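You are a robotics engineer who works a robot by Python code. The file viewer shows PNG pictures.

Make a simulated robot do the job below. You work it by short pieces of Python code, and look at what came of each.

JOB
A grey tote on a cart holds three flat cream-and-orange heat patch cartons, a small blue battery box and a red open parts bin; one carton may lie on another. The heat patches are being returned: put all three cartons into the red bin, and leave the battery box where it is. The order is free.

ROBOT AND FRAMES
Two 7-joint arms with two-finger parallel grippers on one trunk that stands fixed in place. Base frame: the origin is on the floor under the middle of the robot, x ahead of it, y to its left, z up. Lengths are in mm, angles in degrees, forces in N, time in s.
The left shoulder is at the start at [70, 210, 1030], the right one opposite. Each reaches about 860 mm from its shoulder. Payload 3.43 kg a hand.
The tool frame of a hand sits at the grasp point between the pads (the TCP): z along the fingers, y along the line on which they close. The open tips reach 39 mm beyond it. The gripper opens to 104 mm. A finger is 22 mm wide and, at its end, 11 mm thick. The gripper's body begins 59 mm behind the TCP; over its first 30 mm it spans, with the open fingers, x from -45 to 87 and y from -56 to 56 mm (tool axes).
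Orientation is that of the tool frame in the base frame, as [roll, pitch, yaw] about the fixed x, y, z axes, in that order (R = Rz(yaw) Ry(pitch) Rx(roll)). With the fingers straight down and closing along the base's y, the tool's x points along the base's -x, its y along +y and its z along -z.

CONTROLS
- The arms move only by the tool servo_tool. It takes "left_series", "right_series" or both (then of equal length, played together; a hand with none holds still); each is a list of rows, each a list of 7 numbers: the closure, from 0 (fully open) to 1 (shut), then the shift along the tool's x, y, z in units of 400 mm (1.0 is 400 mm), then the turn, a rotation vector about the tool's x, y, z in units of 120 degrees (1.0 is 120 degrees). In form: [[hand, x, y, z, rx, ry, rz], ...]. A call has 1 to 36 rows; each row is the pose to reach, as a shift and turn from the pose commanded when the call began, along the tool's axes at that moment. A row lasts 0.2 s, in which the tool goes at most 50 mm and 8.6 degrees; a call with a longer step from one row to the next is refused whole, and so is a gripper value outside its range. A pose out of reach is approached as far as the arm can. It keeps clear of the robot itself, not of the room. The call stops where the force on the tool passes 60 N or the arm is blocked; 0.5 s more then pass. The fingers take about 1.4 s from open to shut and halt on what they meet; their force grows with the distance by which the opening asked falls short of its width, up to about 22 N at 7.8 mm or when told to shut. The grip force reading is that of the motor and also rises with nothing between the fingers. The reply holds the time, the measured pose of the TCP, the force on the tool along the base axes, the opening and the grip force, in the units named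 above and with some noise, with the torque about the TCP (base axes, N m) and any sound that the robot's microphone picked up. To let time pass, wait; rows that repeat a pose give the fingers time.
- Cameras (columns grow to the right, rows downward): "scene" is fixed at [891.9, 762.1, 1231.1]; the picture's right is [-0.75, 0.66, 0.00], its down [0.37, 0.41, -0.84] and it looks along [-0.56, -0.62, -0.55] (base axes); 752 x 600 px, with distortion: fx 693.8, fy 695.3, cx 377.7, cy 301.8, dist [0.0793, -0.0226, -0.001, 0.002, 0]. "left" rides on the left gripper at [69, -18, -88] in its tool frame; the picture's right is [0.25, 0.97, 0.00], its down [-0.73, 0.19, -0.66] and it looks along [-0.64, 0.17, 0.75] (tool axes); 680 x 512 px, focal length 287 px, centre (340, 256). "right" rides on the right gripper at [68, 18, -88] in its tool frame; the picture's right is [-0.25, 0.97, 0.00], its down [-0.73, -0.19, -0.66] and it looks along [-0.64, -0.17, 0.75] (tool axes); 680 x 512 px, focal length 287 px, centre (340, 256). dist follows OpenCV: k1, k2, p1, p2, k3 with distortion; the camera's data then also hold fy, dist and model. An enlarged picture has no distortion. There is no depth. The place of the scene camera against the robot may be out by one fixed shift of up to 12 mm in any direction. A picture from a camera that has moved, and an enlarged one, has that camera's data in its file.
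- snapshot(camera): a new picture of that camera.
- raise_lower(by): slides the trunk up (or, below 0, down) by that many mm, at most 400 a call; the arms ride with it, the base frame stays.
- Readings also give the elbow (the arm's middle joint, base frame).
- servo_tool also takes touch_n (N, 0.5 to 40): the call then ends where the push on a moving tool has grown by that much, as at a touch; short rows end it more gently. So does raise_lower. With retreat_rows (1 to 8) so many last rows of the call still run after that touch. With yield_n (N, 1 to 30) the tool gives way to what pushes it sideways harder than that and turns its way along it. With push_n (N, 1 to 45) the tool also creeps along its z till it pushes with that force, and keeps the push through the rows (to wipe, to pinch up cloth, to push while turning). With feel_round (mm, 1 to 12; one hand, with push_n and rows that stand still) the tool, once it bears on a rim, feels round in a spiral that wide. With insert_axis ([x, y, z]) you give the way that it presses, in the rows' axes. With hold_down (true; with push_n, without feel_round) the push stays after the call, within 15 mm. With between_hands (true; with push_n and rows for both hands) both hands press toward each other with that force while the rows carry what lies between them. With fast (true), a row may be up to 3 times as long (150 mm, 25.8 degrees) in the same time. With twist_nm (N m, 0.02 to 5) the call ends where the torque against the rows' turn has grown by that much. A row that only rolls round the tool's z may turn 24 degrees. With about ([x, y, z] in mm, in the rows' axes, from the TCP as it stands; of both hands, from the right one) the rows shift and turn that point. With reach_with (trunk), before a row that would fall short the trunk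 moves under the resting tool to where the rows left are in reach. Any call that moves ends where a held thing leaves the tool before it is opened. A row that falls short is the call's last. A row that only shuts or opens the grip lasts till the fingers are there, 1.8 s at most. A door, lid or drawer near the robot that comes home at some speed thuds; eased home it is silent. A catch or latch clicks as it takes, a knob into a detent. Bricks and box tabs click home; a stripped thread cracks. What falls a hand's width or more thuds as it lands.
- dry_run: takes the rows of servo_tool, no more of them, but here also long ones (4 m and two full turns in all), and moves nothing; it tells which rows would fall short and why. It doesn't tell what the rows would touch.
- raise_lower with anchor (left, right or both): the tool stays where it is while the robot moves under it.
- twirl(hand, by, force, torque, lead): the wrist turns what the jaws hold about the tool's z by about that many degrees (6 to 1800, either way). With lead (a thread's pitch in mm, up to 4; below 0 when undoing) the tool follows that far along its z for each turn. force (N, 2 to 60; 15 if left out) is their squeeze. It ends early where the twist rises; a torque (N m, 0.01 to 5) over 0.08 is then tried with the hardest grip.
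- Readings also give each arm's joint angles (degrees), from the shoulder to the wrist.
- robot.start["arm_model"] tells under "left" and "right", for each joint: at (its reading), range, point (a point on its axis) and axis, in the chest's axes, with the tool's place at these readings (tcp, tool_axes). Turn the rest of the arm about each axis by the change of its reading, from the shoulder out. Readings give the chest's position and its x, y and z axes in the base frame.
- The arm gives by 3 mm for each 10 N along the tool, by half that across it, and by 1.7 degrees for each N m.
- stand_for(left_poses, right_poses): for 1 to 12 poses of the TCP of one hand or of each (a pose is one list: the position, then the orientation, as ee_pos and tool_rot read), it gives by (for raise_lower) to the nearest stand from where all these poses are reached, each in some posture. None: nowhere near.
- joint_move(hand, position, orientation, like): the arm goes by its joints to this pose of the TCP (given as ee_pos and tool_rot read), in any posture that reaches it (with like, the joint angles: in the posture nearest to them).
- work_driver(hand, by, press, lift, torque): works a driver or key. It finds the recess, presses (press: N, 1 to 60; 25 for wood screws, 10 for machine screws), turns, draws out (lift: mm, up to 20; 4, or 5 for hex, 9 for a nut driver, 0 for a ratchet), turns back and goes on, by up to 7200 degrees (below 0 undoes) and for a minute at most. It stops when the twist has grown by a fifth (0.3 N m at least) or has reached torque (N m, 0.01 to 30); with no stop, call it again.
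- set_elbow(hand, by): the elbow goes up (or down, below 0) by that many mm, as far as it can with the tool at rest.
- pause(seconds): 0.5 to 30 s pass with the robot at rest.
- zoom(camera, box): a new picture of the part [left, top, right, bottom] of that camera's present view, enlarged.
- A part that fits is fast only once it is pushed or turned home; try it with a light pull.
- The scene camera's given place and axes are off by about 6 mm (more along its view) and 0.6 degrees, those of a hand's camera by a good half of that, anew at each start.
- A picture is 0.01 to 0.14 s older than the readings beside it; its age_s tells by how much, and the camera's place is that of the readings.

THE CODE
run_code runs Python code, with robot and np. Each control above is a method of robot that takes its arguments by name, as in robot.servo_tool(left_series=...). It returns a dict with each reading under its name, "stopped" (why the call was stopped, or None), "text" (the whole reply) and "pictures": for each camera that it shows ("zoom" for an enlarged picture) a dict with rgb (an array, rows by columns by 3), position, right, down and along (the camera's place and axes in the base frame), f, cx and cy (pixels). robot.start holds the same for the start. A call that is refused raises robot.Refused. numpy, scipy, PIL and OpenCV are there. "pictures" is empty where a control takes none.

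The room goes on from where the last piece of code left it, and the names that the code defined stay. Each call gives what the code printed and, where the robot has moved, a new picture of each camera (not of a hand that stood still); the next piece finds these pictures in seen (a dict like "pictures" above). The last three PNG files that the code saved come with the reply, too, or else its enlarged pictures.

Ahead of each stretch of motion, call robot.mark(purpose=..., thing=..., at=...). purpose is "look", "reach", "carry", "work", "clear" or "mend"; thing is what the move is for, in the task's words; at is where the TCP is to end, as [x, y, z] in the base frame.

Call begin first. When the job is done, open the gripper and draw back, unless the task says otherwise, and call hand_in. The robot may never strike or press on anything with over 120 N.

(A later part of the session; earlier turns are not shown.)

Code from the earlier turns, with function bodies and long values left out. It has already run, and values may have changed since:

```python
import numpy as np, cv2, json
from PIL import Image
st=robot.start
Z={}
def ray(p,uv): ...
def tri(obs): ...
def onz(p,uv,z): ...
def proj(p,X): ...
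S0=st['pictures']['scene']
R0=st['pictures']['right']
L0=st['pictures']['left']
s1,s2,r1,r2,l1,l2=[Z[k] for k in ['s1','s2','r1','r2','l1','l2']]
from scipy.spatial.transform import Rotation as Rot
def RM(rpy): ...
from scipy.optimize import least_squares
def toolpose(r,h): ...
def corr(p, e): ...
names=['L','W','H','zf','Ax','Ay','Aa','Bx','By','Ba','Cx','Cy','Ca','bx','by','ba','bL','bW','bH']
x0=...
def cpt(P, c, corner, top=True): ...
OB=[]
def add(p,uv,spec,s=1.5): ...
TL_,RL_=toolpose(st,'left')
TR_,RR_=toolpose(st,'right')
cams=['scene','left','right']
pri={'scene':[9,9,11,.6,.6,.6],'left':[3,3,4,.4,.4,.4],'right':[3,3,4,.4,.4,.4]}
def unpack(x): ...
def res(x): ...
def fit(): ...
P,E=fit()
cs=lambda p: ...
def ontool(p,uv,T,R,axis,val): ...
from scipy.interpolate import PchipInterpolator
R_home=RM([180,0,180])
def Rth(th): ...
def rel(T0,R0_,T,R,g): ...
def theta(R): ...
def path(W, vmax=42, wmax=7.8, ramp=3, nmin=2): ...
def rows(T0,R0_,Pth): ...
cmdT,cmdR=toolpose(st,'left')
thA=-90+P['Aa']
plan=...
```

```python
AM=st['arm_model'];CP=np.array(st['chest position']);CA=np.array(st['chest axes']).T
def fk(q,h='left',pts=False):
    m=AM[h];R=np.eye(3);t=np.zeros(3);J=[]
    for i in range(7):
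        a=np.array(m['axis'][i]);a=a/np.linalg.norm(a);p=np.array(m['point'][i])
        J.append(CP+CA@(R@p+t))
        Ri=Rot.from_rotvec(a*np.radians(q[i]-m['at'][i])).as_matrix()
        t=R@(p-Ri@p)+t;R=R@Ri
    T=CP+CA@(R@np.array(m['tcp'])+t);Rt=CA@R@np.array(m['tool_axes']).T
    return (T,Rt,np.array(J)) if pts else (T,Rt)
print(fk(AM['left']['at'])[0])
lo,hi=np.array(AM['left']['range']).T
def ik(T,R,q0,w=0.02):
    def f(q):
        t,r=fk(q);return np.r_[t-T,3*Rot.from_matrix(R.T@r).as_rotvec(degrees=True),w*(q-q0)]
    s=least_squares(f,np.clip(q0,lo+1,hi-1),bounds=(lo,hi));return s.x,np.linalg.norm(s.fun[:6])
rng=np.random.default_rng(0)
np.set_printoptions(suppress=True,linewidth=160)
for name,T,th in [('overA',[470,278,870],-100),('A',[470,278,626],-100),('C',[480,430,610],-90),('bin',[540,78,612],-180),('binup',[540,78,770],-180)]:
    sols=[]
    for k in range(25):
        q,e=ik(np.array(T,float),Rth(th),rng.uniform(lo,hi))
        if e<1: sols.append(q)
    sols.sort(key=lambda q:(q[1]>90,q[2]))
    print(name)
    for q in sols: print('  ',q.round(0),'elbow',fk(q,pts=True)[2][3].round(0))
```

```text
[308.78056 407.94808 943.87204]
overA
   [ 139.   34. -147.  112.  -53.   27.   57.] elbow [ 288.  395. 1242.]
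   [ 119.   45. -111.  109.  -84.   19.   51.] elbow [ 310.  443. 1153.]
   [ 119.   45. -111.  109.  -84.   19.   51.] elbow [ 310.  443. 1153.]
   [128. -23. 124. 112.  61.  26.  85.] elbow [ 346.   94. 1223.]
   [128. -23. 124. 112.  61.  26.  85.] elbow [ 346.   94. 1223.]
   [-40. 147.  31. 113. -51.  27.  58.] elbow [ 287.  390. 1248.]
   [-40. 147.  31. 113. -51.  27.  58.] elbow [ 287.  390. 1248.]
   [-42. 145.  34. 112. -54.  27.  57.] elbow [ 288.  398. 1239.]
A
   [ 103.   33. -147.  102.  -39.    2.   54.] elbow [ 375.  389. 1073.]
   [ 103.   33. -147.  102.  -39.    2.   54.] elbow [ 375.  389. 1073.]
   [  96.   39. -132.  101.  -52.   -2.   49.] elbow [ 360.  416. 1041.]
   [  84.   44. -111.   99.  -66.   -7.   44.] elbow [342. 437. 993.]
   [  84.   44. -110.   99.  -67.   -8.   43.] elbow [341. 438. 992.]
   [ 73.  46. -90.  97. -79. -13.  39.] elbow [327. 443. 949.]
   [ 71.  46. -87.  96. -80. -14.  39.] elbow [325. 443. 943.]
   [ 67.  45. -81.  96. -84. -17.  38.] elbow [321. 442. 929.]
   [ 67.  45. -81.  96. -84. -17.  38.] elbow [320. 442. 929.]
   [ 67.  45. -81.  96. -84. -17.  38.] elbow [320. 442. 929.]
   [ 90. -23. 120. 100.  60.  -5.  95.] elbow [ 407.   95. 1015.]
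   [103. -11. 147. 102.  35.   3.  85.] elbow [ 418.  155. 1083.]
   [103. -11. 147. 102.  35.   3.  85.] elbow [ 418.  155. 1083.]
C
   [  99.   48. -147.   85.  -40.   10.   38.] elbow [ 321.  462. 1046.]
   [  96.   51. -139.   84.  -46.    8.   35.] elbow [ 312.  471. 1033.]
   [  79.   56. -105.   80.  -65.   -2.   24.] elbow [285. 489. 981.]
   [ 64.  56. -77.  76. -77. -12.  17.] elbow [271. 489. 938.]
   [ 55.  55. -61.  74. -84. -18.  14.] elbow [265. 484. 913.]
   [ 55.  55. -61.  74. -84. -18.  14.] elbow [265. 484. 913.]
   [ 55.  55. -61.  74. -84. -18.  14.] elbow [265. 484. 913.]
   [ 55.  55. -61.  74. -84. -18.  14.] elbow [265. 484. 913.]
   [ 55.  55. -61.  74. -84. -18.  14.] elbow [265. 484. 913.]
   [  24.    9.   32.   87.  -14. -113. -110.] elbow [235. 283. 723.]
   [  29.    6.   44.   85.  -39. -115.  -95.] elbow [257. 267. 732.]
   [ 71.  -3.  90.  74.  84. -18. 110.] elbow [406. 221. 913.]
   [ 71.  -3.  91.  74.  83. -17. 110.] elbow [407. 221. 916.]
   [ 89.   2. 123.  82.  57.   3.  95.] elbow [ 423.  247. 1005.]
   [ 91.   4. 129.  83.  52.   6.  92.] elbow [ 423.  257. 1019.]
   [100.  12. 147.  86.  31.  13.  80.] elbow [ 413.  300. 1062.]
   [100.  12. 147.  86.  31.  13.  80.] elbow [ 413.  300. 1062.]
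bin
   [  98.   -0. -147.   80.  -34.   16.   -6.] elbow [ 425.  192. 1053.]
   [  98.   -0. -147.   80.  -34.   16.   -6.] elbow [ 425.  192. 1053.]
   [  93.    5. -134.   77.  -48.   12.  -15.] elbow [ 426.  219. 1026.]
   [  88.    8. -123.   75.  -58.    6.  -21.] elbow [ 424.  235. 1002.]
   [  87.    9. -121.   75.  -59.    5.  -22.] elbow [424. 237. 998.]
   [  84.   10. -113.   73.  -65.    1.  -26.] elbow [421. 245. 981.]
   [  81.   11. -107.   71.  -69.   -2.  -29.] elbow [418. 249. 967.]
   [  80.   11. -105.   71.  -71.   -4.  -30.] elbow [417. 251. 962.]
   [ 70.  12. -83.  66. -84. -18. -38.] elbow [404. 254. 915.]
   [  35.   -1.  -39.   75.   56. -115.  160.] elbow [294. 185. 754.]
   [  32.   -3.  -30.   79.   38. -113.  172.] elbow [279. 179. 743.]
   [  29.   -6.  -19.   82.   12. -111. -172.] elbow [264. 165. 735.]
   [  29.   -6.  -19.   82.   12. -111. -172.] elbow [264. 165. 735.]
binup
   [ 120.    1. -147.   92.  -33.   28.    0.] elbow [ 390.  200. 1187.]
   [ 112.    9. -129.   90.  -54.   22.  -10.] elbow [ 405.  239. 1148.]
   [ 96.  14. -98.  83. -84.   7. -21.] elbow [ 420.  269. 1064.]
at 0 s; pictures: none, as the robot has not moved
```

```python
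qs=np.array(st['left_joint angles'])
for Tg,th,q0 in [([470,278,870],-100,[125,42,-122,110,-74,22,53]),([470,278,830],-100,[118,42,-122,110,-70,18,53]),([470,278,830],-100,[125,38,-135,110,-60,18,53])]:
    q1,e=ik(np.array(Tg,float),Rth(th),np.array(q0,float));print(Tg,q1.round(1),e)
    for u in np.linspace(0,1,11):
        T,R,J=fk(qs+(q1-qs)*u,pts=True)
        low=min((T+R@np.array(c))[2] for c in [(11,65,39),(-11,65,39),(11,-65,39),(-11,-65,39),(100,-18,-90)])
        print('  ',round(u,1),T.round(0),'z axis',R[:,2].round(2),'elbow',J[3].round(0),'lowest',round(low))
```

```text
[470, 278, 870] [ 126.4   43.2 -122.5  110.5  -75.3   21.9   52.7] 0.00021311302198582206
   0.0 [309. 408. 944.] z axis [ 0. -0. -1.] elbow [  81.  451. 1292.] lowest 905
   0.1 [298. 432. 924.] z axis [ 0.09 -0.14 -0.99] elbow [  38.  494. 1242.] lowest 875
   0.2 [298. 435. 892.] z axis [ 0.15 -0.29 -0.95] elbow [  18.  528. 1182.] lowest 835
   0.3 [309. 418. 857.] z axis [ 0.18 -0.42 -0.89] elbow [  23.  551. 1120.] lowest 795
   0.4 [331. 386. 829.] z axis [ 0.16 -0.53 -0.83] elbow [  51.  564. 1067.] lowest 764
   0.5 [356. 345. 811.] z axis [ 0.1  -0.59 -0.8 ] elbow [  98.  565. 1032.] lowest 746
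   0.6 [381. 304. 803.] z axis [ 0.03 -0.6  -0.8 ] elbow [ 154.  556. 1019.] lowest 741
   0.7 [403. 271. 804.] z axis [-0.05 -0.55 -0.84] elbow [ 211.  537. 1031.] lowest 747
   0.8 [424. 254. 814.] z axis [-0.08 -0.42 -0.9 ] elbow [ 259.  509. 1065.] lowest 762
   0.9 [446. 256. 833.] z axis [-0.07 -0.23 -0.97] elbow [ 291.  475. 1118.] lowest 788
   1.0 [470. 278. 870.] z axis [-0.  0. -1.] elbow [ 302.  434. 1181.] lowest 831
[470, 278, 830] [ 121.1   43.9 -122.8  111.3  -72.6   16.7   53.6] 0.0006239562306330972
   0.0 [309. 408. 944.] z axis [ 0. -0. -1.] elbow [  81.  451. 1292.] lowest 905
   0.1 [299. 432. 922.] z axis [ 0.09 -0.14 -0.99] elbow [  40.  494. 1243.] lowest 873
   0.2 [298. 436. 888.] z axis [ 0.15 -0.27 -0.95] elbow [  20.  528. 1183.] lowest 831
   0.3 [309. 420. 851.] z axis [ 0.18 -0.4  -0.9 ] elbow [  24.  551. 1122.] lowest 789
   0.4 [329. 389. 819.] z axis [ 0.16 -0.5  -0.85] elbow [  51.  564. 1069.] lowest 754
   0.5 [353. 349. 796.] z axis [ 0.11 -0.57 -0.81] elbow [  96.  565. 1032.] lowest 732
   0.6 [377. 307. 784.] z axis [ 0.03 -0.58 -0.81] elbow [ 151.  556. 1015.] lowest 722
   0.7 [399. 274. 780.] z axis [-0.04 -0.53 -0.85] elbow [ 208.  538. 1022.] lowest 723
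   0.8 [420. 256. 785.] z axis [-0.08 -0.41 -0.91] elbow [ 259.  511. 1051.] lowest 733
   0.9 [443. 257. 799.] z axis [-0.07 -0.23 -0.97] elbow [ 295.  477. 1098.] lowest 754
   1.0 [470. 278. 830.] z axis [-0. -0. -1.] elbow [ 313.  437. 1157.] lowest 791
[470, 278, 830] [ 128.    40.  -135.3  112.2  -62.2   19.3   55.6] 0.0007541517642558343
   0.0 [309. 408. 944.] z axis [ 0. -0. -1.] elbow [  81.  451. 1292.] lowest 905
   0.1 [298. 430. 919.] z axis [ 0.09 -0.16 -0.98] elbow [  38.  496. 1240.] lowest 869
   0.2 [299. 429. 882.] z axis [ 0.16 -0.32 -0.94] elbow [  18.  530. 1177.] lowest 823
   0.3 [312. 406. 844.] z axis [ 0.18 -0.46 -0.87] elbow [  26.  553. 1113.] lowest 780
   0.4 [334. 368. 813.] z axis [ 0.16 -0.57 -0.81] elbow [  57.  565. 1060.] lowest 746
   0.5 [358. 321. 793.] z axis [ 0.09 -0.64 -0.77] elbow [ 107.  564. 1025.] lowest 726
   0.6 [380. 276. 782.] z axis [ 0.01 -0.64 -0.77] elbow [ 166.  553. 1014.] lowest 719
   0.7 [399. 243. 779.] z axis [-0.07 -0.58 -0.81] elbow [ 224.  531. 1029.] lowest 720
   0.8 [418. 230. 782.] z axis [-0.11 -0.44 -0.89] elbow [ 272.  501. 1067.] lowest 730
   0.9 [441. 242. 796.] z axis [-0.08 -0.25 -0.97] elbow [ 301.  464. 1123.] lowest 750
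   1.0 [470. 278. 830.] z axis [-0. -0. -1.] elbow [ 308.  421. 1189.] lowest 791
at 0 s; pictures: none, as the robot has not moved
```

```python
for Tg,th,q0 in [([470,290,940],-100,[135,42,-122,110,-78,28,53]),([470,290,920],-100,[130,42,-120,110,-78,28,53]),([470,300,930],-100,[130,42,-115,110,-80,28,53])]:
    q1,e=ik(np.array(Tg,float),Rth(th),np.array(q0,float));print(Tg,q1.round(1),e)
    for u in np.linspace(0,1,11)[3:]:
        T,R,J=fk(qs+(q1-qs)*u,pts=True)
        low=min((T+R@np.array(c))[2] for c in [(11,65,39),(-11,65,39),(11,-65,39),(-11,-65,39),(100,-18,-90)])
        print('  ',round(u,1),T.round(0),'z axis',R[:,2].round(2),'elbow',J[3].round(0),'lowest',round(low))
```

```text
[470, 290, 940] [ 135.8   41.7 -124.1  105.7  -80.5   31.1   46.5] 0.0024640828484654774
   0.3 [311. 418. 868.] z axis [ 0.18 -0.45 -0.87] elbow [  20.  552. 1116.] lowest 804
   0.4 [335. 385. 844.] z axis [ 0.16 -0.56 -0.81] elbow [  52.  564. 1064.] lowest 778
   0.5 [362. 345. 832.] z axis [ 0.09 -0.63 -0.77] elbow [ 102.  565. 1032.] lowest 767
   0.6 [388. 306. 832.] z axis [ 0.01 -0.63 -0.77] elbow [ 160.  554. 1026.] lowest 770
   0.7 [412. 276. 841.] z axis [-0.07 -0.57 -0.82] elbow [ 216.  534. 1047.] lowest 785
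   0.8 [433. 262. 860.] z axis [-0.1  -0.43 -0.9 ] elbow [ 259.  505. 1091.] lowest 809
   0.9 [453. 267. 891.] z axis [-0.08 -0.24 -0.97] elbow [ 281.  469. 1152.] lowest 846
   1.0 [470. 290. 940.] z axis [ 0.  0. -1.] elbow [ 278.  427. 1220.] lowest 901
[470, 290, 920] [ 132.3   43.1 -122.   107.1  -80.5   28.    47.7] 0.0015456614879875144
   0.3 [310. 420. 866.] z axis [ 0.18 -0.43 -0.88] elbow [  20.  551. 1119.] lowest 803
   0.4 [332. 389. 841.] z axis [ 0.16 -0.54 -0.82] elbow [  50.  564. 1067.] lowest 776
   0.5 [359. 350. 827.] z axis [ 0.1  -0.61 -0.79] elbow [  98.  565. 1034.] lowest 762
   0.6 [385. 311. 824.] z axis [ 0.02 -0.62 -0.79] elbow [ 155.  556. 1025.] lowest 763
   0.7 [408. 281. 831.] z axis [-0.05 -0.55 -0.83] elbow [ 211.  537. 1041.] lowest 775
   0.8 [430. 265. 847.] z axis [-0.09 -0.42 -0.9 ] elbow [ 256.  509. 1081.] lowest 796
   0.9 [451. 269. 875.] z axis [-0.07 -0.23 -0.97] elbow [ 282.  474. 1138.] lowest 830
   1.0 [470. 290. 920.] z axis [ 0.  0. -1.] elbow [ 285.  434. 1205.] lowest 881
[470, 300, 930] [ 132.3   44.2 -119.9  105.4  -84.    28.3   44.7] 0.0026948313646984025
   0.3 [309. 426. 869.] z axis [ 0.18 -0.42 -0.89] elbow [  19.  551. 1120.] lowest 807
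   0.4 [331. 397. 844.] z axis [ 0.17 -0.53 -0.83] elbow [  48.  563. 1069.] lowest 779
   0.5 [358. 360. 829.] z axis [ 0.11 -0.59 -0.8 ] elbow [  95.  565. 1035.] lowest 765
   0.6 [385. 323. 827.] z axis [ 0.03 -0.6  -0.8 ] elbow [ 151.  557. 1026.] lowest 766
   0.7 [409. 293. 835.] z axis [-0.04 -0.54 -0.84] elbow [ 206.  539. 1042.] lowest 779
   0.8 [431. 278. 852.] z axis [-0.08 -0.42 -0.91] elbow [ 251.  512. 1081.] lowest 803
   0.9 [452. 280. 883.] z axis [-0.06 -0.23 -0.97] elbow [ 278.  478. 1137.] lowest 838
   1.0 [470. 300. 930.] z axis [ 0.  0. -1.] elbow [ 282.  439. 1202.] lowest 891
at 0 s; pictures: none, as the robot has not moved
```

```python
def show(r,h='left'):
    print('t',r['time_s'],'stopped',r['stopped'],'pos',r[h+'_ee_pos'],'rot',r[h+'_tool_rot'],'F',r[h+'_force'],'w',r[h+'_width'],'gf',r[h+'_gripper_force'],'q',r[h+'_joint angles'],'elbow',r[h+'_elbow'])
Tg=np.array([470,282,910.]);Rg=Rth(thA)
q1,e=ik(Tg,Rg,np.array([132,42,-125,108,-76,27,50.]));print(q1.round(1),e)
robot.mark(purpose='reach',thing='top heat patch carton',at=[470,278,626])
try:
    r=robot.joint_move(hand='left',position=Tg.tolist(),orientation=Rot.from_matrix(Rg).as_euler('xyz',degrees=True).tolist(),like=q1.round(1).tolist())
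    print(r['text'])
except robot.Refused as ex: print('refused',ex)
```

```text
[ 132.8   41.9 -124.8  108.6  -76.6   27.7   50.2] 0.00012395710323293826
time_s: 5.7
left_ee_pos: [468.6, 281.1, 910.0]
left_tool_rot: [179.9, 0.3, 79.8]
left_force: [0.3, 0.0, 0.6]
left_ft_torque: [0.0, 0.0, 0.02]
left_width: 103.8
left_gripper_force: 0.1
left_joint angles: [133.4, 42.3, -124.7, 109.7, -76.3, 27.8, 51.1]
left_elbow: [284.4, 430.0, 1207.5]
right_ee_pos: [375.4, 40.8, 965.3]
right_tool_rot: [-179.9, 0.0, 180.0]
right_force: [-0.2, -0.2, 0.1]
right_ft_torque: [0.01, 0.01, 0.03]
right_width: 103.9
right_gripper_force: 0.1
right_joint angles: [136.9, 2.6, -102.7, 110.5, -61.7, 39.8, -157.2]
right_elbow: [319.2, -197.0, 1284.4]
trunk travel left (down, up): [-525.0, 415.0]
chest position: [3.2, 1.2, 1030.4]
chest axes: [[1.0, 0.0, -0.0035], [0.0, 1.0, -0.0014], [0.0035, 0.0014, 1.0]]
at 6 s; pictures: scene, left
```

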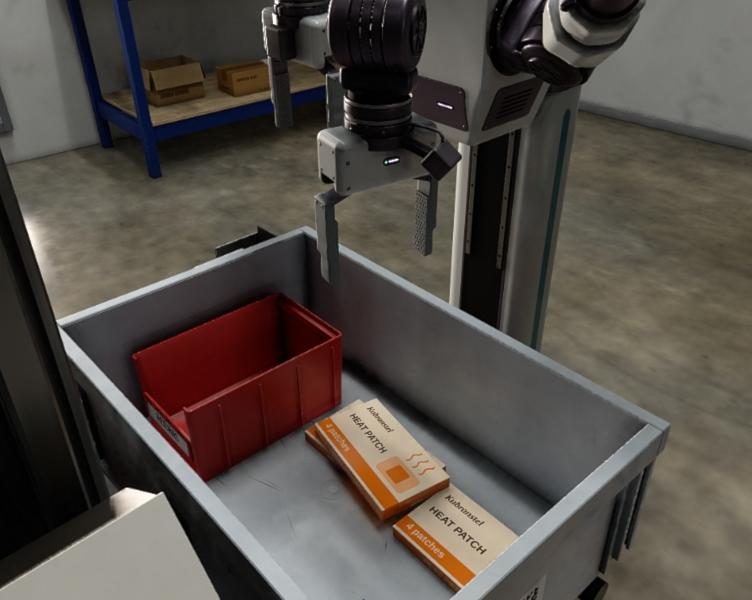

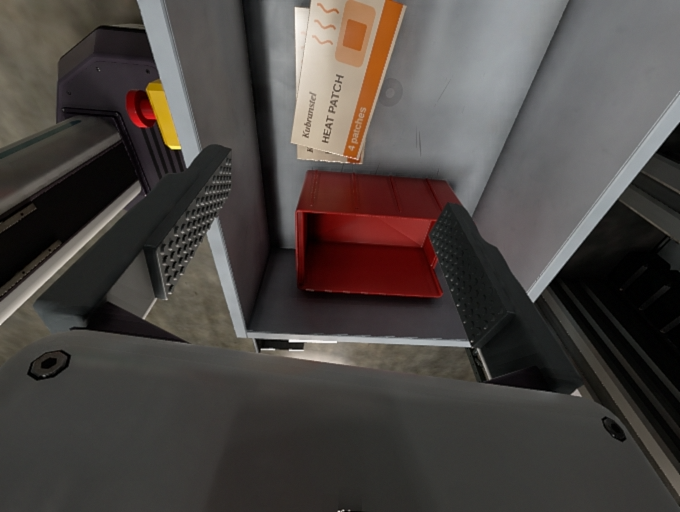

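```python
def zoom(k,cam,box,gam=1.0,save=True):
    p=robot.zoom(camera=cam,box=box)['pictures']['zoom'];p['cam']=cam;Z[k]=p
    if save: Image.fromarray(np.clip(255*(p['rgb']/255.)**gam,0,255).astype(np.uint8)).save(k+'.png')
    return p
zoom('m1','left',[240,0,470,175]);zoom('m2','left',[280,155,480,310],.6)
cmdT,cmdR=toolpose(r,'left')
plan=[[P['Ax'],P['Ay'],670,thA,0],[P['Ax'],P['Ay'],626,thA,0],[480,260,760,-110,0],[540,78,765,-178,0],[540,78,612,-178,0],[540,78,765,-178,0],[462,258,760,-90,0],[462,258,610,-90,0],[462,258,760,-90,0],[540,78,765,-178,0],[540,78,628,-178,0],[540,78,765,-178,0],[480,430,760,-90,0],[480,430,610,-90,0],[480,430,760,-90,0],[522,78,780,-178,0],[522,78,645,-178,0]]
print(robot.dry_run(left_series=rows(cmdT,cmdR,plan))['text'])
for k in ['m1','m2']:
    for c in 'ABb':
        print(k,c,[proj(cs(Z[k]),cpt(P,c,kk)).round(0) for kk in ['TL','TR','BR','BL']])
```

```text
every row is in reach
m1 A [array([153., 418.]), array([225., -76.]), array([491.,  20.]), array([351., 468.])]
m1 B [array([172., 465.]), array([166.,  22.]), array([423.,  51.]), array([361., 481.])]
m1 b [array([173., 846.]), array([170., 618.]), array([698., 658.]), array([593., 871.])]
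m2 A [array([ 46., -41.]), array([ 127., -597.]), array([ 428., -490.]), array([270.,  17.])]
m2 B [array([68., 14.]), array([  61., -487.]), array([ 351., -454.]), array([282.,  31.])]
m2 b [array([ 69., 443.]), array([ 65., 186.]), array([661., 231.]), array([543., 471.])]
at 6 s; pictures: scene, m1.png, m2.png
```

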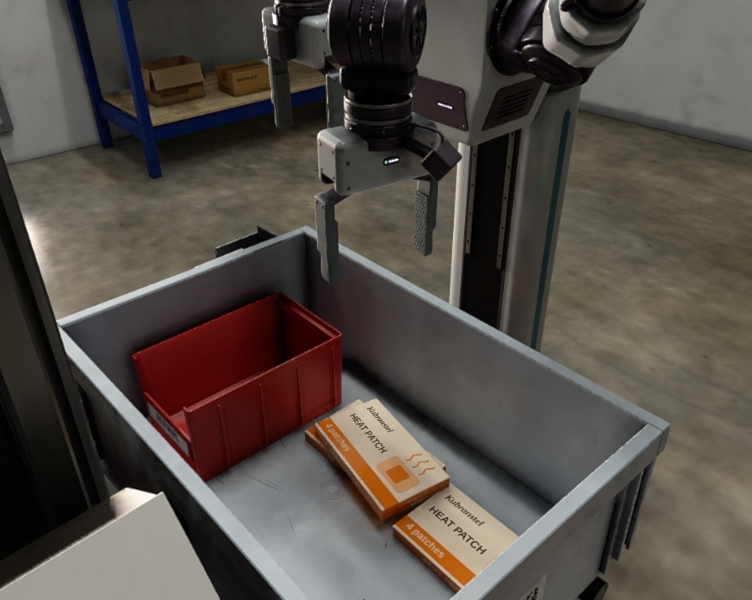

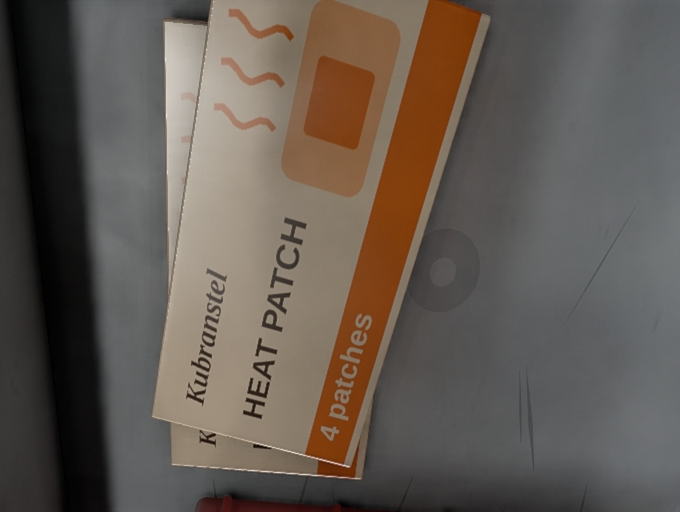

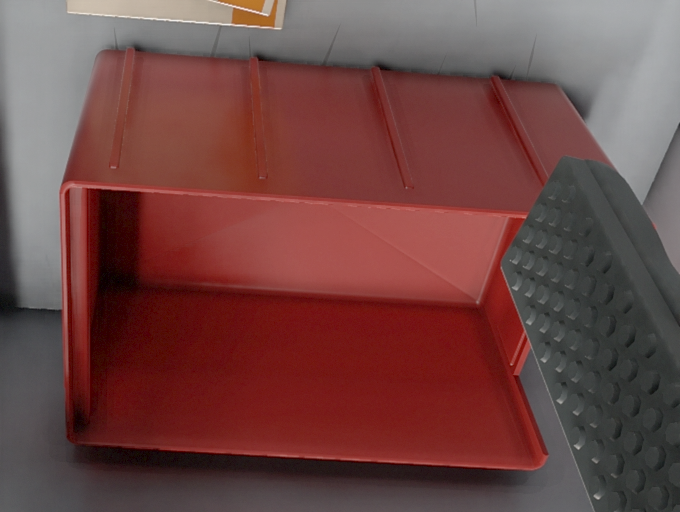

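```python
for c,k,t,uv in [('A','TL',1,(152,416)),('A','BR',1,(490,16)),('A','BL',1,(350,466)),('B','TL',1,(172,464)),('B','TR',1,(164,21)),('B','BL',1,(360,479))]: add(Z['m1'],uv,(c,k,t),1.5)
for c,k,t,uv in [('b','TL',1,(67,443)),('b','TR',1,(61,181)),('b','BL',1,(548,471))]: add(Z['m2'],uv,(c,k,t),3)
P,E=fit()
thA=-90+P['Aa']
def go(W,grip=None,**kw):
    global cmdT,cmdR,cmdG,cmdTh
    opts={k:kw.pop(k) for k in ['vmax','wmax','ramp','nmin'] if k in kw}
    pre=kw.pop('pre',[]);post=kw.pop('post',[])
    last=pre[-1] if pre else [*cmdT,cmdTh,cmdG]
    Pth=list(pre)+(list(path([last]+list(W),**opts)) if len(W) else [])+list(post)
    r=robot.servo_tool(left_series=rows(cmdT,cmdR,Pth),**kw)
    if r['stopped']:
        cmdT,cmdR=toolpose(r,'left');cmdTh=(theta(cmdR)+90+180)%360-270
    else:
        cmdT=np.array(Pth[-1][:3],float);cmdTh=Pth[-1][3];cmdR=Rth(cmdTh)
    cmdG=Pth[-1][4]
    print(len(Pth),'rows');show(r);return r
cmdT=Tg.copy();cmdR=Rg.copy();cmdTh=-90+(-10.1);cmdTh=theta(Rg);cmdG=0
r=go([[P['Ax'],P['Ay'],660,thA,0]])
print(cmdT,cmdTh)
```

```text
{'L': (np.float64(169.9), np.float64(0.7)), 'W': (np.float64(96.4), np.float64(0.5)), 'H': (np.float64(16.7), np.float64(0.4)), 'zf': (np.float64(567.2), np.float64(1.9)), 'Ax': (np.float64(469.5), np.float64(0.5)), 'Ay': (np.float64(279.1), np.float64(0.5)), 'Aa': (np.float64(-10.1), np.float64(0.2)), 'Bx': (np.float64(462.1), np.float64(0.5)), 'By': (np.float64(258.7), np.float64(0.5)), 'Ba': (np.float64(-0.3), np.float64(0.3)), 'Cx': (np.float64(480.3), np.float64(1.0)), 'Cy': (np.float64(453.2), np.float64(0.6)), 'Ca': (np.float64(-0.1), np.float64(0.3)), 'bx': (np.float64(540.1), np.float64(0.9)), 'by': (np.float64(80.0), np.float64(1.5)), 'ba': (np.float64(-0.3), np.float64(0.3)), 'bL': (np.float64(233.7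), np.float64(1.6)), 'bW': (np.float64(146.0), np.float64(1.5)), 'bH': (np.float64(124.4), np.float64(1.4))}
{'scene': array([-3.35, -3.35, -5.64,  0.66, -0.16,  0.39]), 'left': array([ 0.3 , -1.26,  0.56, -0.21, -0.19, -0.04]), 'right': array([ 1.76, -2.02,  1.23,  0.23,  0.19, -0.2 ])}
rms 0.6010595221740181
scene [639. 352.] ('b', 'TR', 0) [ 3.1 -0.2]
right [375.  59.] ('b', 'TR', 0) [ 1.4 -2. ]
9 rows
t 8.5 stopped None pos [469.8, 277.9, 659.9] rot [179.9, 0.0, 79.7] F [-0.3, -0.6, 0.8] w 103.8 gf 0.0 q [98.4, 42.3, -125.7, 104.8, -59.3, -1.6, 50.1] elbow [349.4, 430.2, 1052.5]
[469.46034138 279.10000299 660.        ] -100.06564544918956
at 9 s; pictures: scene, left
```

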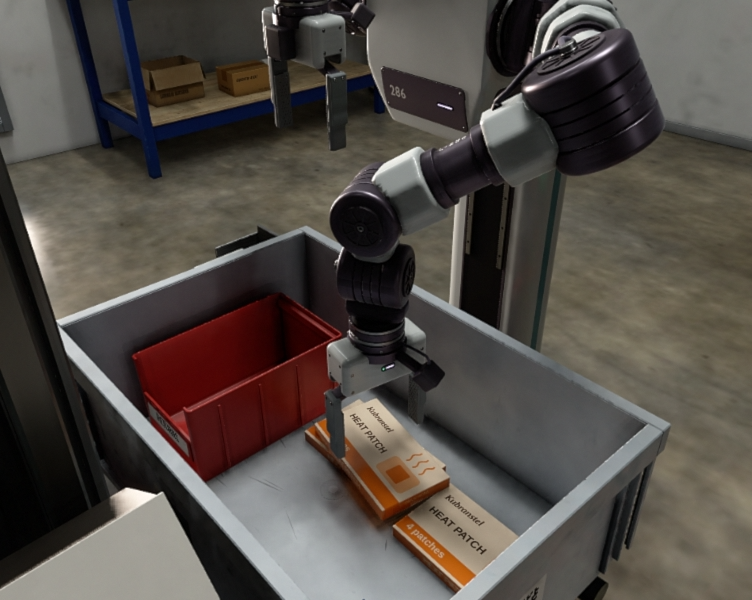

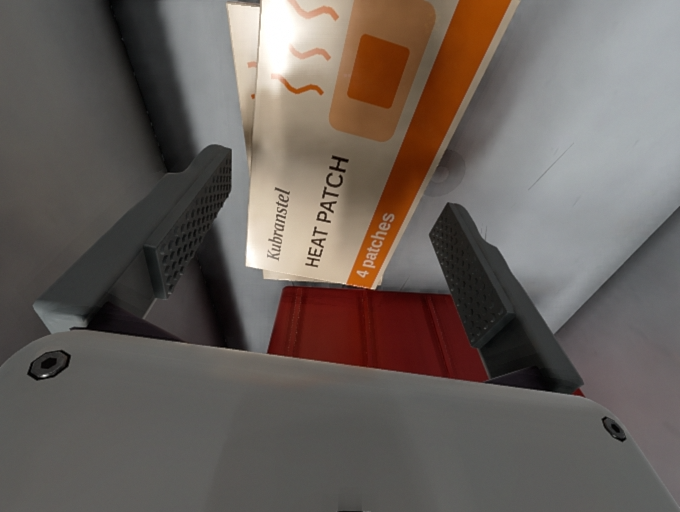

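```python
def overlay(k,objs,PP=None,extra=[]):
    PP=PP or P;p=cs(Z[k]);im=Z[k]['rgb'].copy()
    for c in objs:
        for kk in ['TL','TR','BR','BL']:
            uv=proj(p,cpt(PP,c,kk));print(k,c,kk,uv.round(1))
    for X in extra: cv2.circle(im,tuple(int(round(a)) for a in proj(p,X)),2,(0,255,0),-1)
    Image.fromarray(im).save(k+'.png')
T,R=toolpose(r,'left')
zoom('n1','left',[200,0,540,300]);zoom('n2','left',[230,190,400,300])
zt=P['zf']+2*P['H']
ex=[]
for sy in(-52,52):
    for sx in np.linspace(-11,11,5):
        X=T+R@np.array([sx,sy,39]);X[2]=zt;ex.append(X)
overlay('n1','AB',extra=ex);overlay('n2','AB')
```

```text
n1 A TL [121.  455.6]
n1 A TR [ 149.5 -171.8]
n1 A BR [588.6  -1.8]
n1 A BL [343.4 495.5]
n1 B TL [152.8 477.6]
n1 B TR [85.   6.2]
n1 B BR [461.4  46.7]
n1 B BL [352.3 489.3]
n2 A TL [ 46.8 343.8]
n2 A TR [  113.5 -1126.6]
n2 A BR [1142.7 -728.2]
n2 A BL [567.9 437.3]
n2 B TL [121.2 395.5]
n2 B TR [ -37.6 -709.4]
n2 B BR [ 844.4 -614.4]
n2 B BL [588.8 422.8]
at 9 s; pictures: n1.png, n2.png
```

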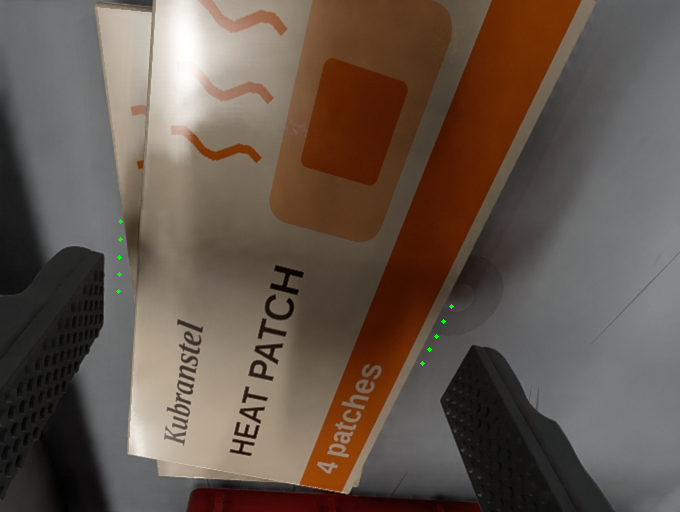

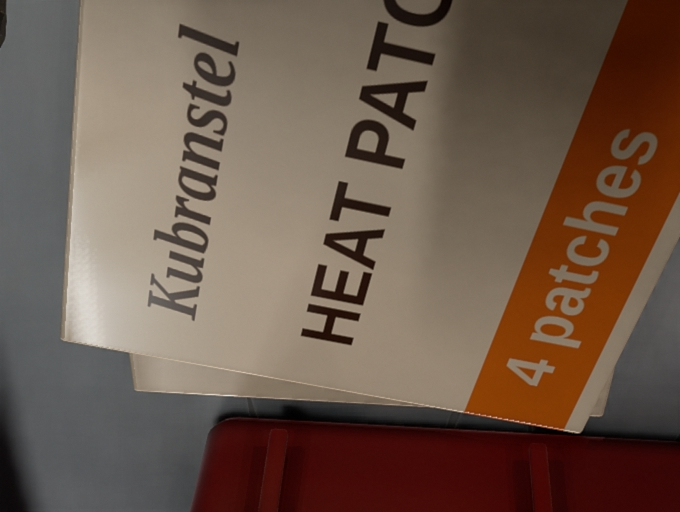

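```python
def edgepts(p,a,b,n=25,half=22):
    # strongest edge across the segment a-b (pixels)
    from scipy.ndimage import map_coordinates,gaussian_filter
    g=gaussian_filter(p['rgb'].astype(float)[...,0],0.8);a=np.array(a,float);b=np.array(b,float)
    t=(b-a)/np.linalg.norm(b-a);nr=np.array([-t[1],t[0]]);s=np.arange(-half,half+.01,.25);out=[]
    for u in np.linspace(0,1,n):
        c=a+(b-a)*u;q=c+s[:,None]*nr;v=map_coordinates(g,[q[:,1],q[:,0]],order=1,mode='nearest')
        out.append(c+nr*s[np.argmax(np.abs(np.gradient(v)))])
    return np.array(out)
def lineintool(p,pts,z,T,R):
    X=np.array([R.T@(onz(cs(p),uv,z)-T) for uv in pts])
    from scipy.stats import theilslopes
    m,c,_,_=theilslopes(X[:,1],X[:,0]);return round(c,2),round(np.degrees(np.arctan(m)),2)
eL=edgepts(Z['n1'],(135,330),(128,445),half=6);eL2=edgepts(Z['n1'],(153,5),(140,240),half=6);eR=edgepts(Z['n1'],(592,8),(362,465),half=8)
for z in (zt-2,zt,zt+2):
    print(z,'left',lineintool(Z['n1'],eL,z,T,R),'right',lineintool(Z['n1'],eR,z,T,R),[ (R.T@(onz(cs(Z['n2']),uv,z)-T)).round(1) for uv in [(61,340),(581,433)]])
for c,k,t,uv in [('A','TL',1,(61,340)),('A','BL',1,(581,433)),('B','TL',1,(134,390)),('B','BL',1,(602,416))]: add(Z['n2'],uv,(c,k,t),4)
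add(Z['n1'],(95,3),('B','TR',1),3)
P,E=fit()
```

```text
598.6089988053852 left (np.float64(-47.41), np.float64(-0.84)) right (np.float64(50.34), np.float64(-0.14)) [array([-84.6, -46.5,  61.2]), array([-83.9,  50.8,  61.4])]
600.6089988053852 left (np.float64(-47.02), np.float64(-0.81)) right (np.float64(49.44), np.float64(-0.13)) [array([-82.5, -46.2,  59.2]), array([-81.9,  49.9,  59.4])]
602.6089988053852 left (np.float64(-46.6), np.float64(-0.84)) right (np.float64(48.6), np.float64(-0.14)) [array([-80.5, -45.7,  57.2]), array([-79.8,  49. ,  57.4])]
{'L': (np.float64(171.0), np.float64(0.5)), 'W': (np.float64(96.9), np.float64(0.4)), 'H': (np.float64(16.9), np.float64(0.4)), 'zf': (np.float64(564.8), np.float64(1.3)), 'Ax': (np.float64(470.3), np.float64(0.4)), 'Ay': (np.float64(278.8), np.float64(0.5)), 'Aa': (np.float64(-10.1), np.float64(0.2)), 'Bx': (np.float64(463.0), np.float64(0.4)), 'By': (np.float64(258.5), np.float64(0.5)), 'Ba': (np.float64(-0.4), np.float64(0.3)), 'Cx': (np.float64(481.5), np.float64(0.9)), 'Cy': (np.float64(453.9), np.float64(0.5)), 'Ca': (np.float64(-0.2), np.float64(0.3)), 'bx': (np.float64(540.8), np.float64(0.9)), 'by': (np.float64(78.5), np.float64(1.4)), 'ba': (np.float64(-0.5), np.float64(0.3)), 'bL': (np.float64(235.0), np.float64(1.5)), 'bW': (np.float64(146.7), np.float64(1.6)), 'bH': (np.float64(125.3), np.float64(1.3))}
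{'scene': array([-5.1 , -5.35, -9.45,  0.48, -0.07,  0.48]), 'left': array([-0.46, -1.12,  0.21, -0.21, -0.1 ,  0.15]), 'right': array([ 0.73, -1.82,  0.98,  0.23,  0.13, -0.15])}
rms 0.6907066805932622
right [156. 146.] ('A', 'TL', 1) [-1.6  0.2]
left [192. 141.] ('b', 'TR', 1) [-1.5  0.9]
scene [639. 352.] ('b', 'TR', 0) [ 3.2 -0.4]
right [375.  59.] ('b', 'TR', 0) [ 1.3 -2.1]
left [581. 433.] ('A', 'BL', 1) [-1.9 -0.5]
left [602. 416.] ('B', 'BL', 1) [-2.  0.]
at 9 s; pictures: none, as the robot has not moved
```

```python
print('link',[ontool(Z['sr'],uv,TR_,RR_,0,-5) for uv in [(370,240),(400,262)]],[ontool(Z['sl'],uv,TL_,RL_,0,-5) for uv in [(427,303),(474,337)]])
G=cmdT+R@np.array([0,1.4,0]);G[2]=629
robot.mark(purpose='reach',thing='top heat patch carton',at=G.round(1).tolist())
r=go([[G[0],G[1],650,cmdTh+0.3,0],[G[0],G[1],629,cmdTh+0.3,0]],vmax=12,ramp=1,touch_n=5)
if not r['stopped']:
    r=go([],post=[[*cmdT,cmdTh,0.2]])
    print(r['text'])
```

```text
link [array([ -5. ,  32. , -53.1]), array([ -5. ,  47.9, -48.9])] [array([ -5. ,  32.6, -53.5]), array([ -5. ,  53. , -46.6])]
4 rows
t 10.2 stopped None pos [471.5, 277.3, 628.7] rot [180.0, 0.1, 80.4] F [-0.3, 0.2, 0.1] w 103.8 gf 0.0 q [92.5, 42.1, -123.0, 101.2, -58.7, -4.2, 47.8] elbow [348.9, 427.3, 1022.9]
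1 rows
t 11.0 stopped None pos [470.4, 278.5, 629.9] rot [180.0, 0.1, 80.4] F [0.6, 0.3, -0.6] w 96.0 gf 22.2 q [92.5, 42.3, -123.0, 101.3, -58.7, -4.2, 47.7] elbow [350.5, 432.4, 1021.7]
time_s: 11.0
left_ee_pos: [470.4, 278.5, 629.9]
left_tool_rot: [180.0, 0.1, 80.4]
left_force: [0.6, 0.3, -0.6]
left_mean force: [0.1, 0.14, 0.07]
left_ft_torque: [-0.03, 0.0, 0.02]
left_width: 96.0
left_gripper_force: 22.2
left_joint angles: [92.5, 42.3, -123.0, 101.3, -58.7, -4.2, 47.7]
left_elbow: [350.5, 432.4, 1021.7]
right_ee_pos: [375.5, 40.8, 965.3]
right_tool_rot: [-179.9, 0.0, 180.0]
right_force: [-0.8, 0.0, -0.5]
right_mean force: [-0.11, -0.29, -0.14]
right_ft_torque: [0.03, 0.0, 0.03]
right_width: 103.9
right_gripper_force: 0.1
right_joint angles: [137.2, 2.7, -102.6, 110.3, -61.8, 40.2, -157.4]
right_elbow: [317.6, -198.9, 1286.5]
left joints allow a turn about the tool's z of: [220.0, -130.0]
trunk travel left (down, up): [-525.0, 415.0]
chest position: [3.4, 1.4, 1028.3]
chest axes: [[1.0, 0.0, -0.0039], [0.0, 1.0, -0.0015], [0.0039, 0.0015, 1.0]]
at 11 s; pictures: scene, left
```

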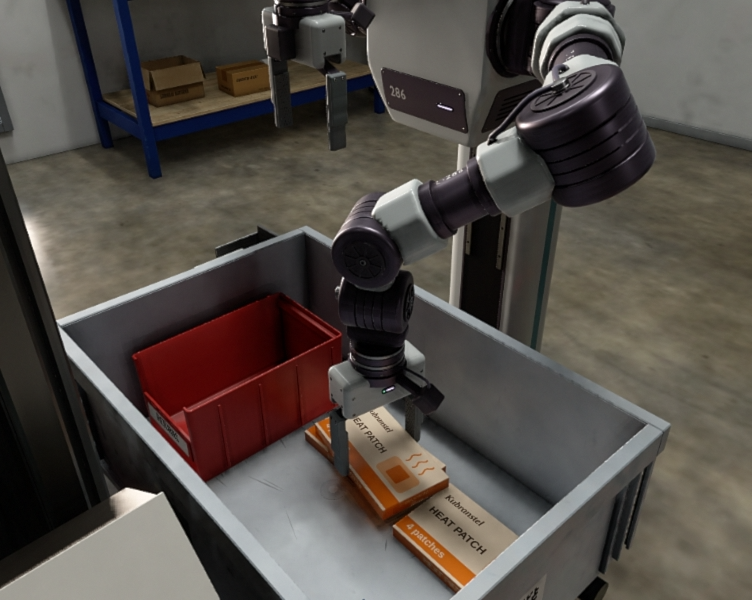

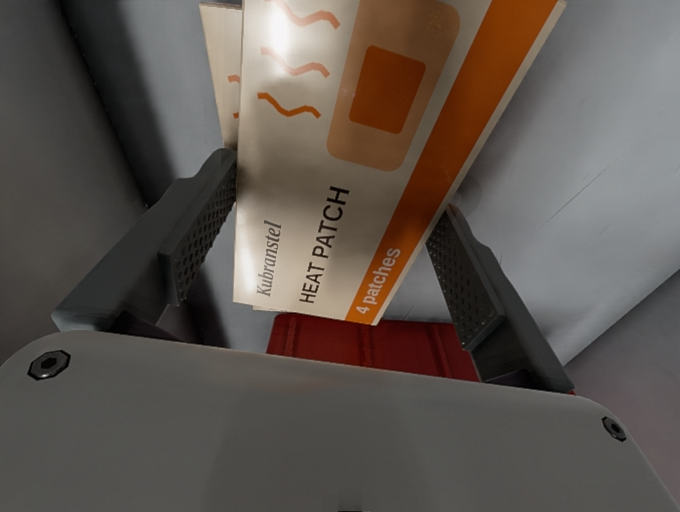

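```python
zoom('g1','scene',[290,400,415,500],.7);zoom('g2','left',[170,120,290,230],.6);zoom('g3','left',[390,180,510,290],.6)
T,R=toolpose(r,'left')
```

```text
at 11 s; pictures: g1.png, g2.png, g3.png
```

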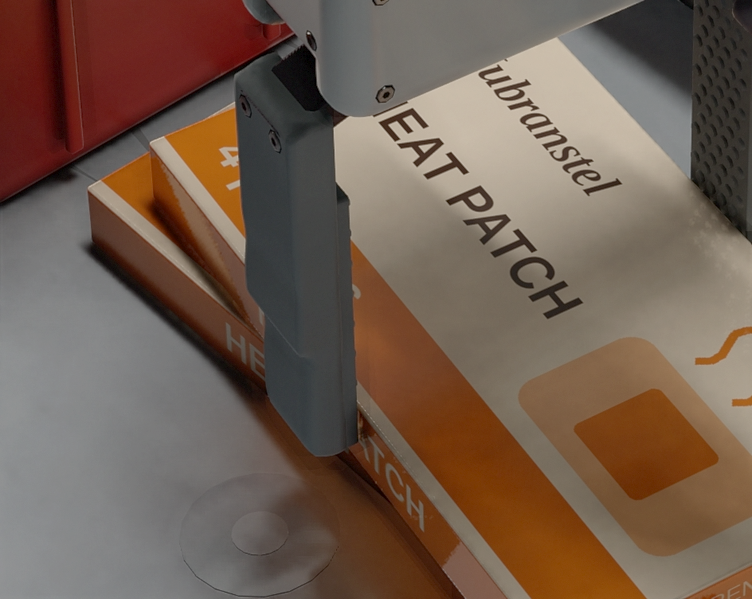

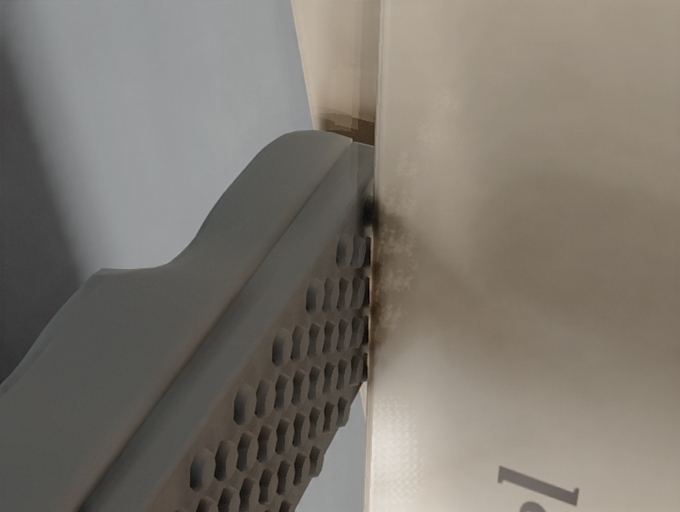

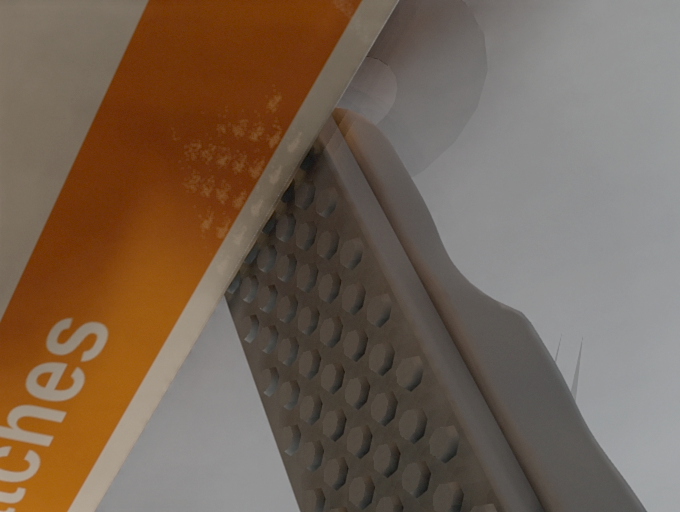

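```python
def clear_check(Pth,off=0,drop=48):
    m=1e9
    for a,b in zip(Pth[:-1],Pth[1:]):
        for u in np.linspace(0,1,6):
            p=a+(b-a)*u;R=Rth(p[3])
            pts=[p[:3]+R@np.array([off+sx,sy,drop]) for sx in np.linspace(-86,86,9) for sy in (-49,49)]+[p[:3]+R@np.array([0,s,42]) for s in(-63,63)]
            for X in pts:
                dy=max(abs(X[1]-(P['by']+P['bW']/2))-4,0);dz=max(X[2]-(P['zf']+P['bH']),0)
                m=min(m,np.hypot(dy,dz),X[0]-353 if X[2]<765 else 1e9)
    return m
thB=-180+P['ba']
W=[[472,278,690,-101,.2],[486,255,752,-118,.2],[525,150,768,-160,.2],[P['bx'],P['by']+0.5,756,thB,.2]]
Pth=path([[*cmdT,cmdTh,cmdG]]+W);print(Pth.round(0),clear_check(Pth))
robot.mark(purpose='carry',thing='top heat patch carton',at=[541,79,615])
r=go(W)
```

```text
[[ 471.  279.  636. -100.    0.]
 [ 471.  279.  657. -100.    0.]
 [ 472.  278.  691. -101.    0.]
 [ 477.  270.  728. -107.    0.]
 [ 484.  259.  748. -115.    0.]
 [ 490.  246.  756. -123.    0.]
 [ 497.  230.  760. -131.    0.]
 [ 505.  211.  764. -138.    0.]
 [ 512.  191.  766. -146.    0.]
 [ 519.  169.  768. -154.    0.]
 [ 526.  146.  768. -161.    0.]
 [ 532.  121.  765. -169.    0.]
 [ 537.   98.  760. -175.    0.]
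 [ 540.   84.  757. -179.    0.]
 [ 541.   79.  756. -180.    0.]] 9.482421433365923
15 rows
t 14.6 stopped None pos [542.1, 80.0, 755.3] rot [180.0, 0.2, -0.4] F [0.0, 0.3, -1.1] w 96.0 gf 21.8 q [105.5, 11.9, -118.3, 87.6, -65.5, 16.1, -14.9] elbow [415.7, 257.6, 1108.6]
at 15 s; pictures: scene, left
```

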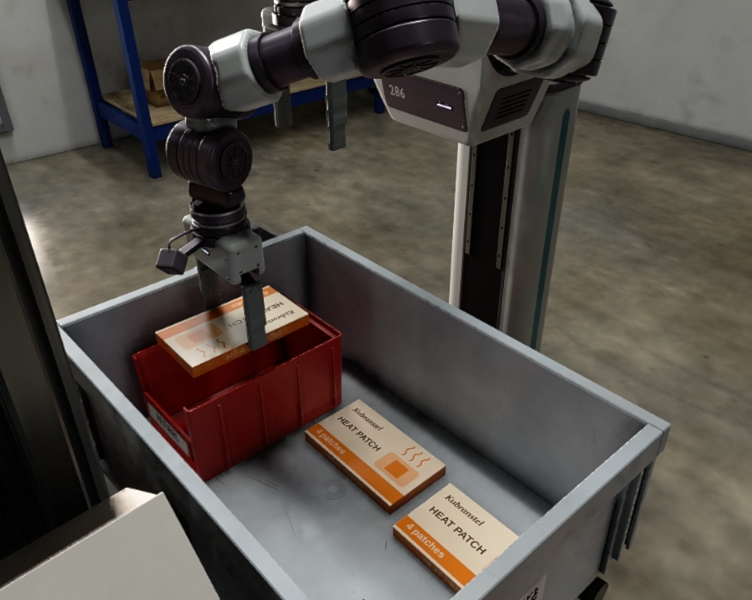

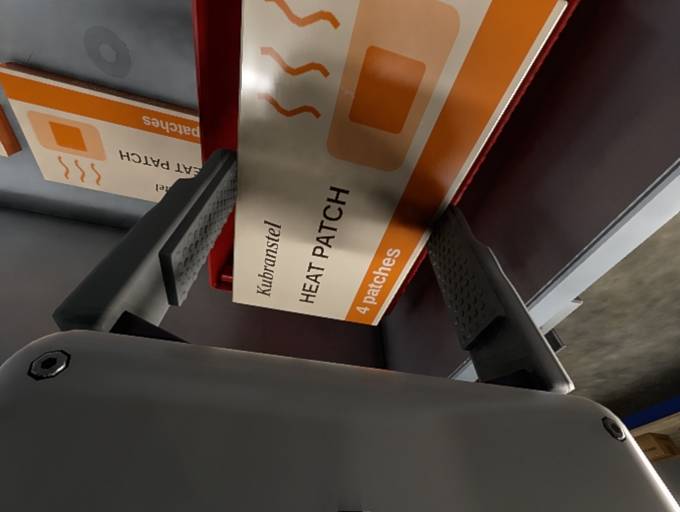

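```python
T,R=toolpose(r,'left')
zoom('b1','left',[160,0,300,310],.6);zoom('b2','left',[370,0,600,330],.6);zoom('b3','right',[300,60,500,290],.7)
for k in ['b1','b2']:
    p=cs(Z[k]);im=np.clip(255*(Z[k]['rgb']/255.)**.6,0,255).astype(np.uint8)
    for a,b in [('TL','BL'),('TR','BR')]:
        A_,B_=cpt(P,'b',a),cpt(P,'b',b)
        for u in np.linspace(0,1,25):
            cv2.circle(im,tuple(int(round(v)) for v in proj(p,A_+(B_-A_)*u)),1,(0,255,0),-1)
    Image.fromarray(im).save(k+'.png');print(k,Z[k]['f'])
```

```text
b1 474.0
b2 445.2
at 15 s; pictures: b3.png, b1.png, b2.png
```

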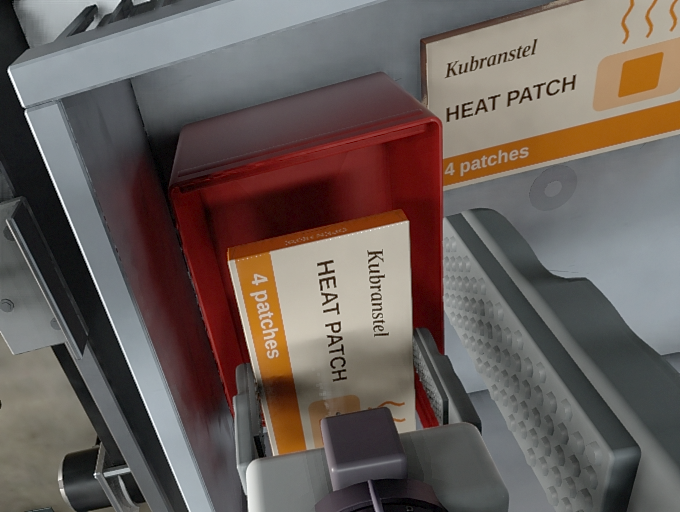

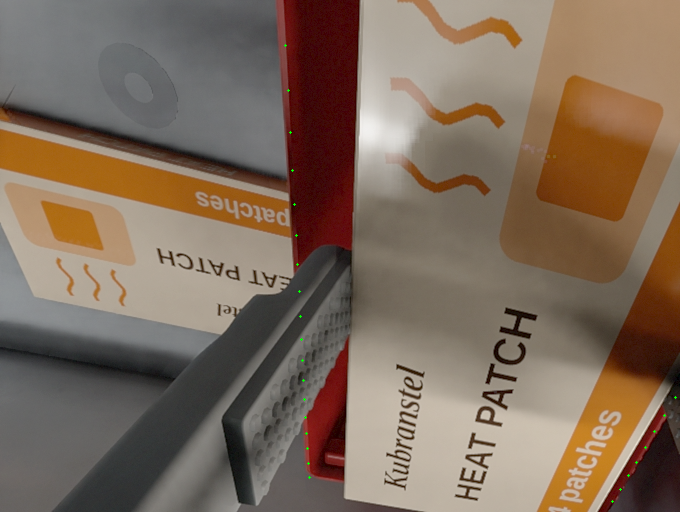

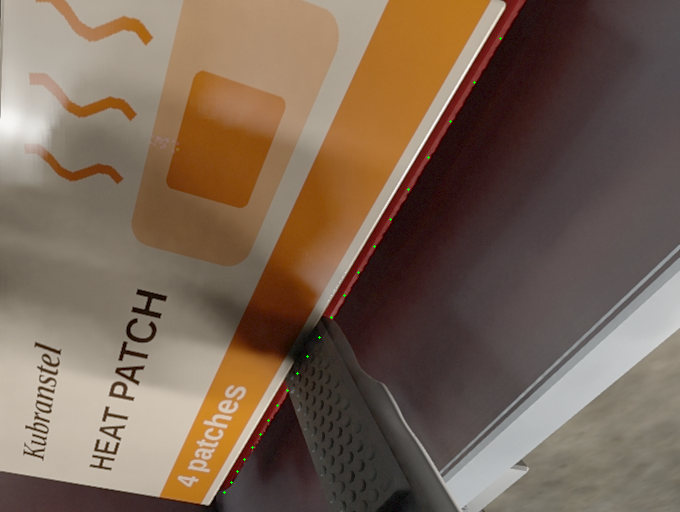

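```python
BX,BY=541.5,79.0
r=go([[BX,BY,625,thB,.2]],vmax=32,ramp=2)
if not r['stopped']:
    r=go([[BX,BY,610,thB,.2]],vmax=3,ramp=1,touch_n=2.5)
    print(r['text'])
```

```text
7 rows
t 16.3 stopped None pos [540.8, 76.7, 625.2] rot [179.9, 0.3, -0.2] F [-0.9, 0.3, -0.7] w 96.0 gf 21.9 q [91.1, 8.4, -124.3, 77.9, -56.5, 7.8, -18.7] elbow [424.4, 234.7, 1018.7]
7 rows
t 18.1 stopped stopped in row 6 (left hand): the force on the tool changed by as much as was asked; the commanded pose now lies on the row's line, as far along as the tool got pos [542.1, 78.6, 615.7] rot [180.0, 0.3, -0.2] F [0.9, 0.2, 0.2] w 96.0 gf 21.8 q [89.9, 8.0, -124.6, 76.5, -56.0, 7.5, -19.4] elbow [427.1, 231.9, 1011.9]
time_s: 18.1
left_ee_pos: [542.1, 78.6, 615.7]
left_tool_rot: [180.0, 0.3, -0.2]
left_force: [0.9, 0.2, 0.2]
left_ft_torque: [0.02, 0.01, 0.02]
left_width: 96.0
left_gripper_force: 21.8
left_joint angles: [89.9, 8.0, -124.6, 76.5, -56.0, 7.5, -19.4]
left_elbow: [427.1, 231.9, 1011.9]
right_ee_pos: [374.7, 38.8, 963.1]
right_tool_rot: [-179.9, 0.0, 180.0]
right_force: [-0.3, 0.5, 0.0]
right_ft_torque: [-0.02, -0.02, 0.02]
right_width: 103.9
right_gripper_force: 0.0
right_joint angles: [137.0, 2.6, -102.6, 110.4, -61.7, 40.0, -157.2]
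right_elbow: [318.3, -196.1, 1285.9]
left joints allow a turn about the tool's z of: [160.0, -210.0]
trunk travel left (down, up): [-524.0, 416.0]
chest position: [4.2, 0.2, 1029.4]
chest axes: [[1.0, 0.0, -0.0042], [0.0, 1.0, -0.0004], [0.0042, 0.0004, 1.0]]
stopped in row 6 (left hand): the force on the tool changed by as much as was asked; the commanded pose now lies on the row's line, as far along as the tool got
at 18 s; pictures: scene, left
```

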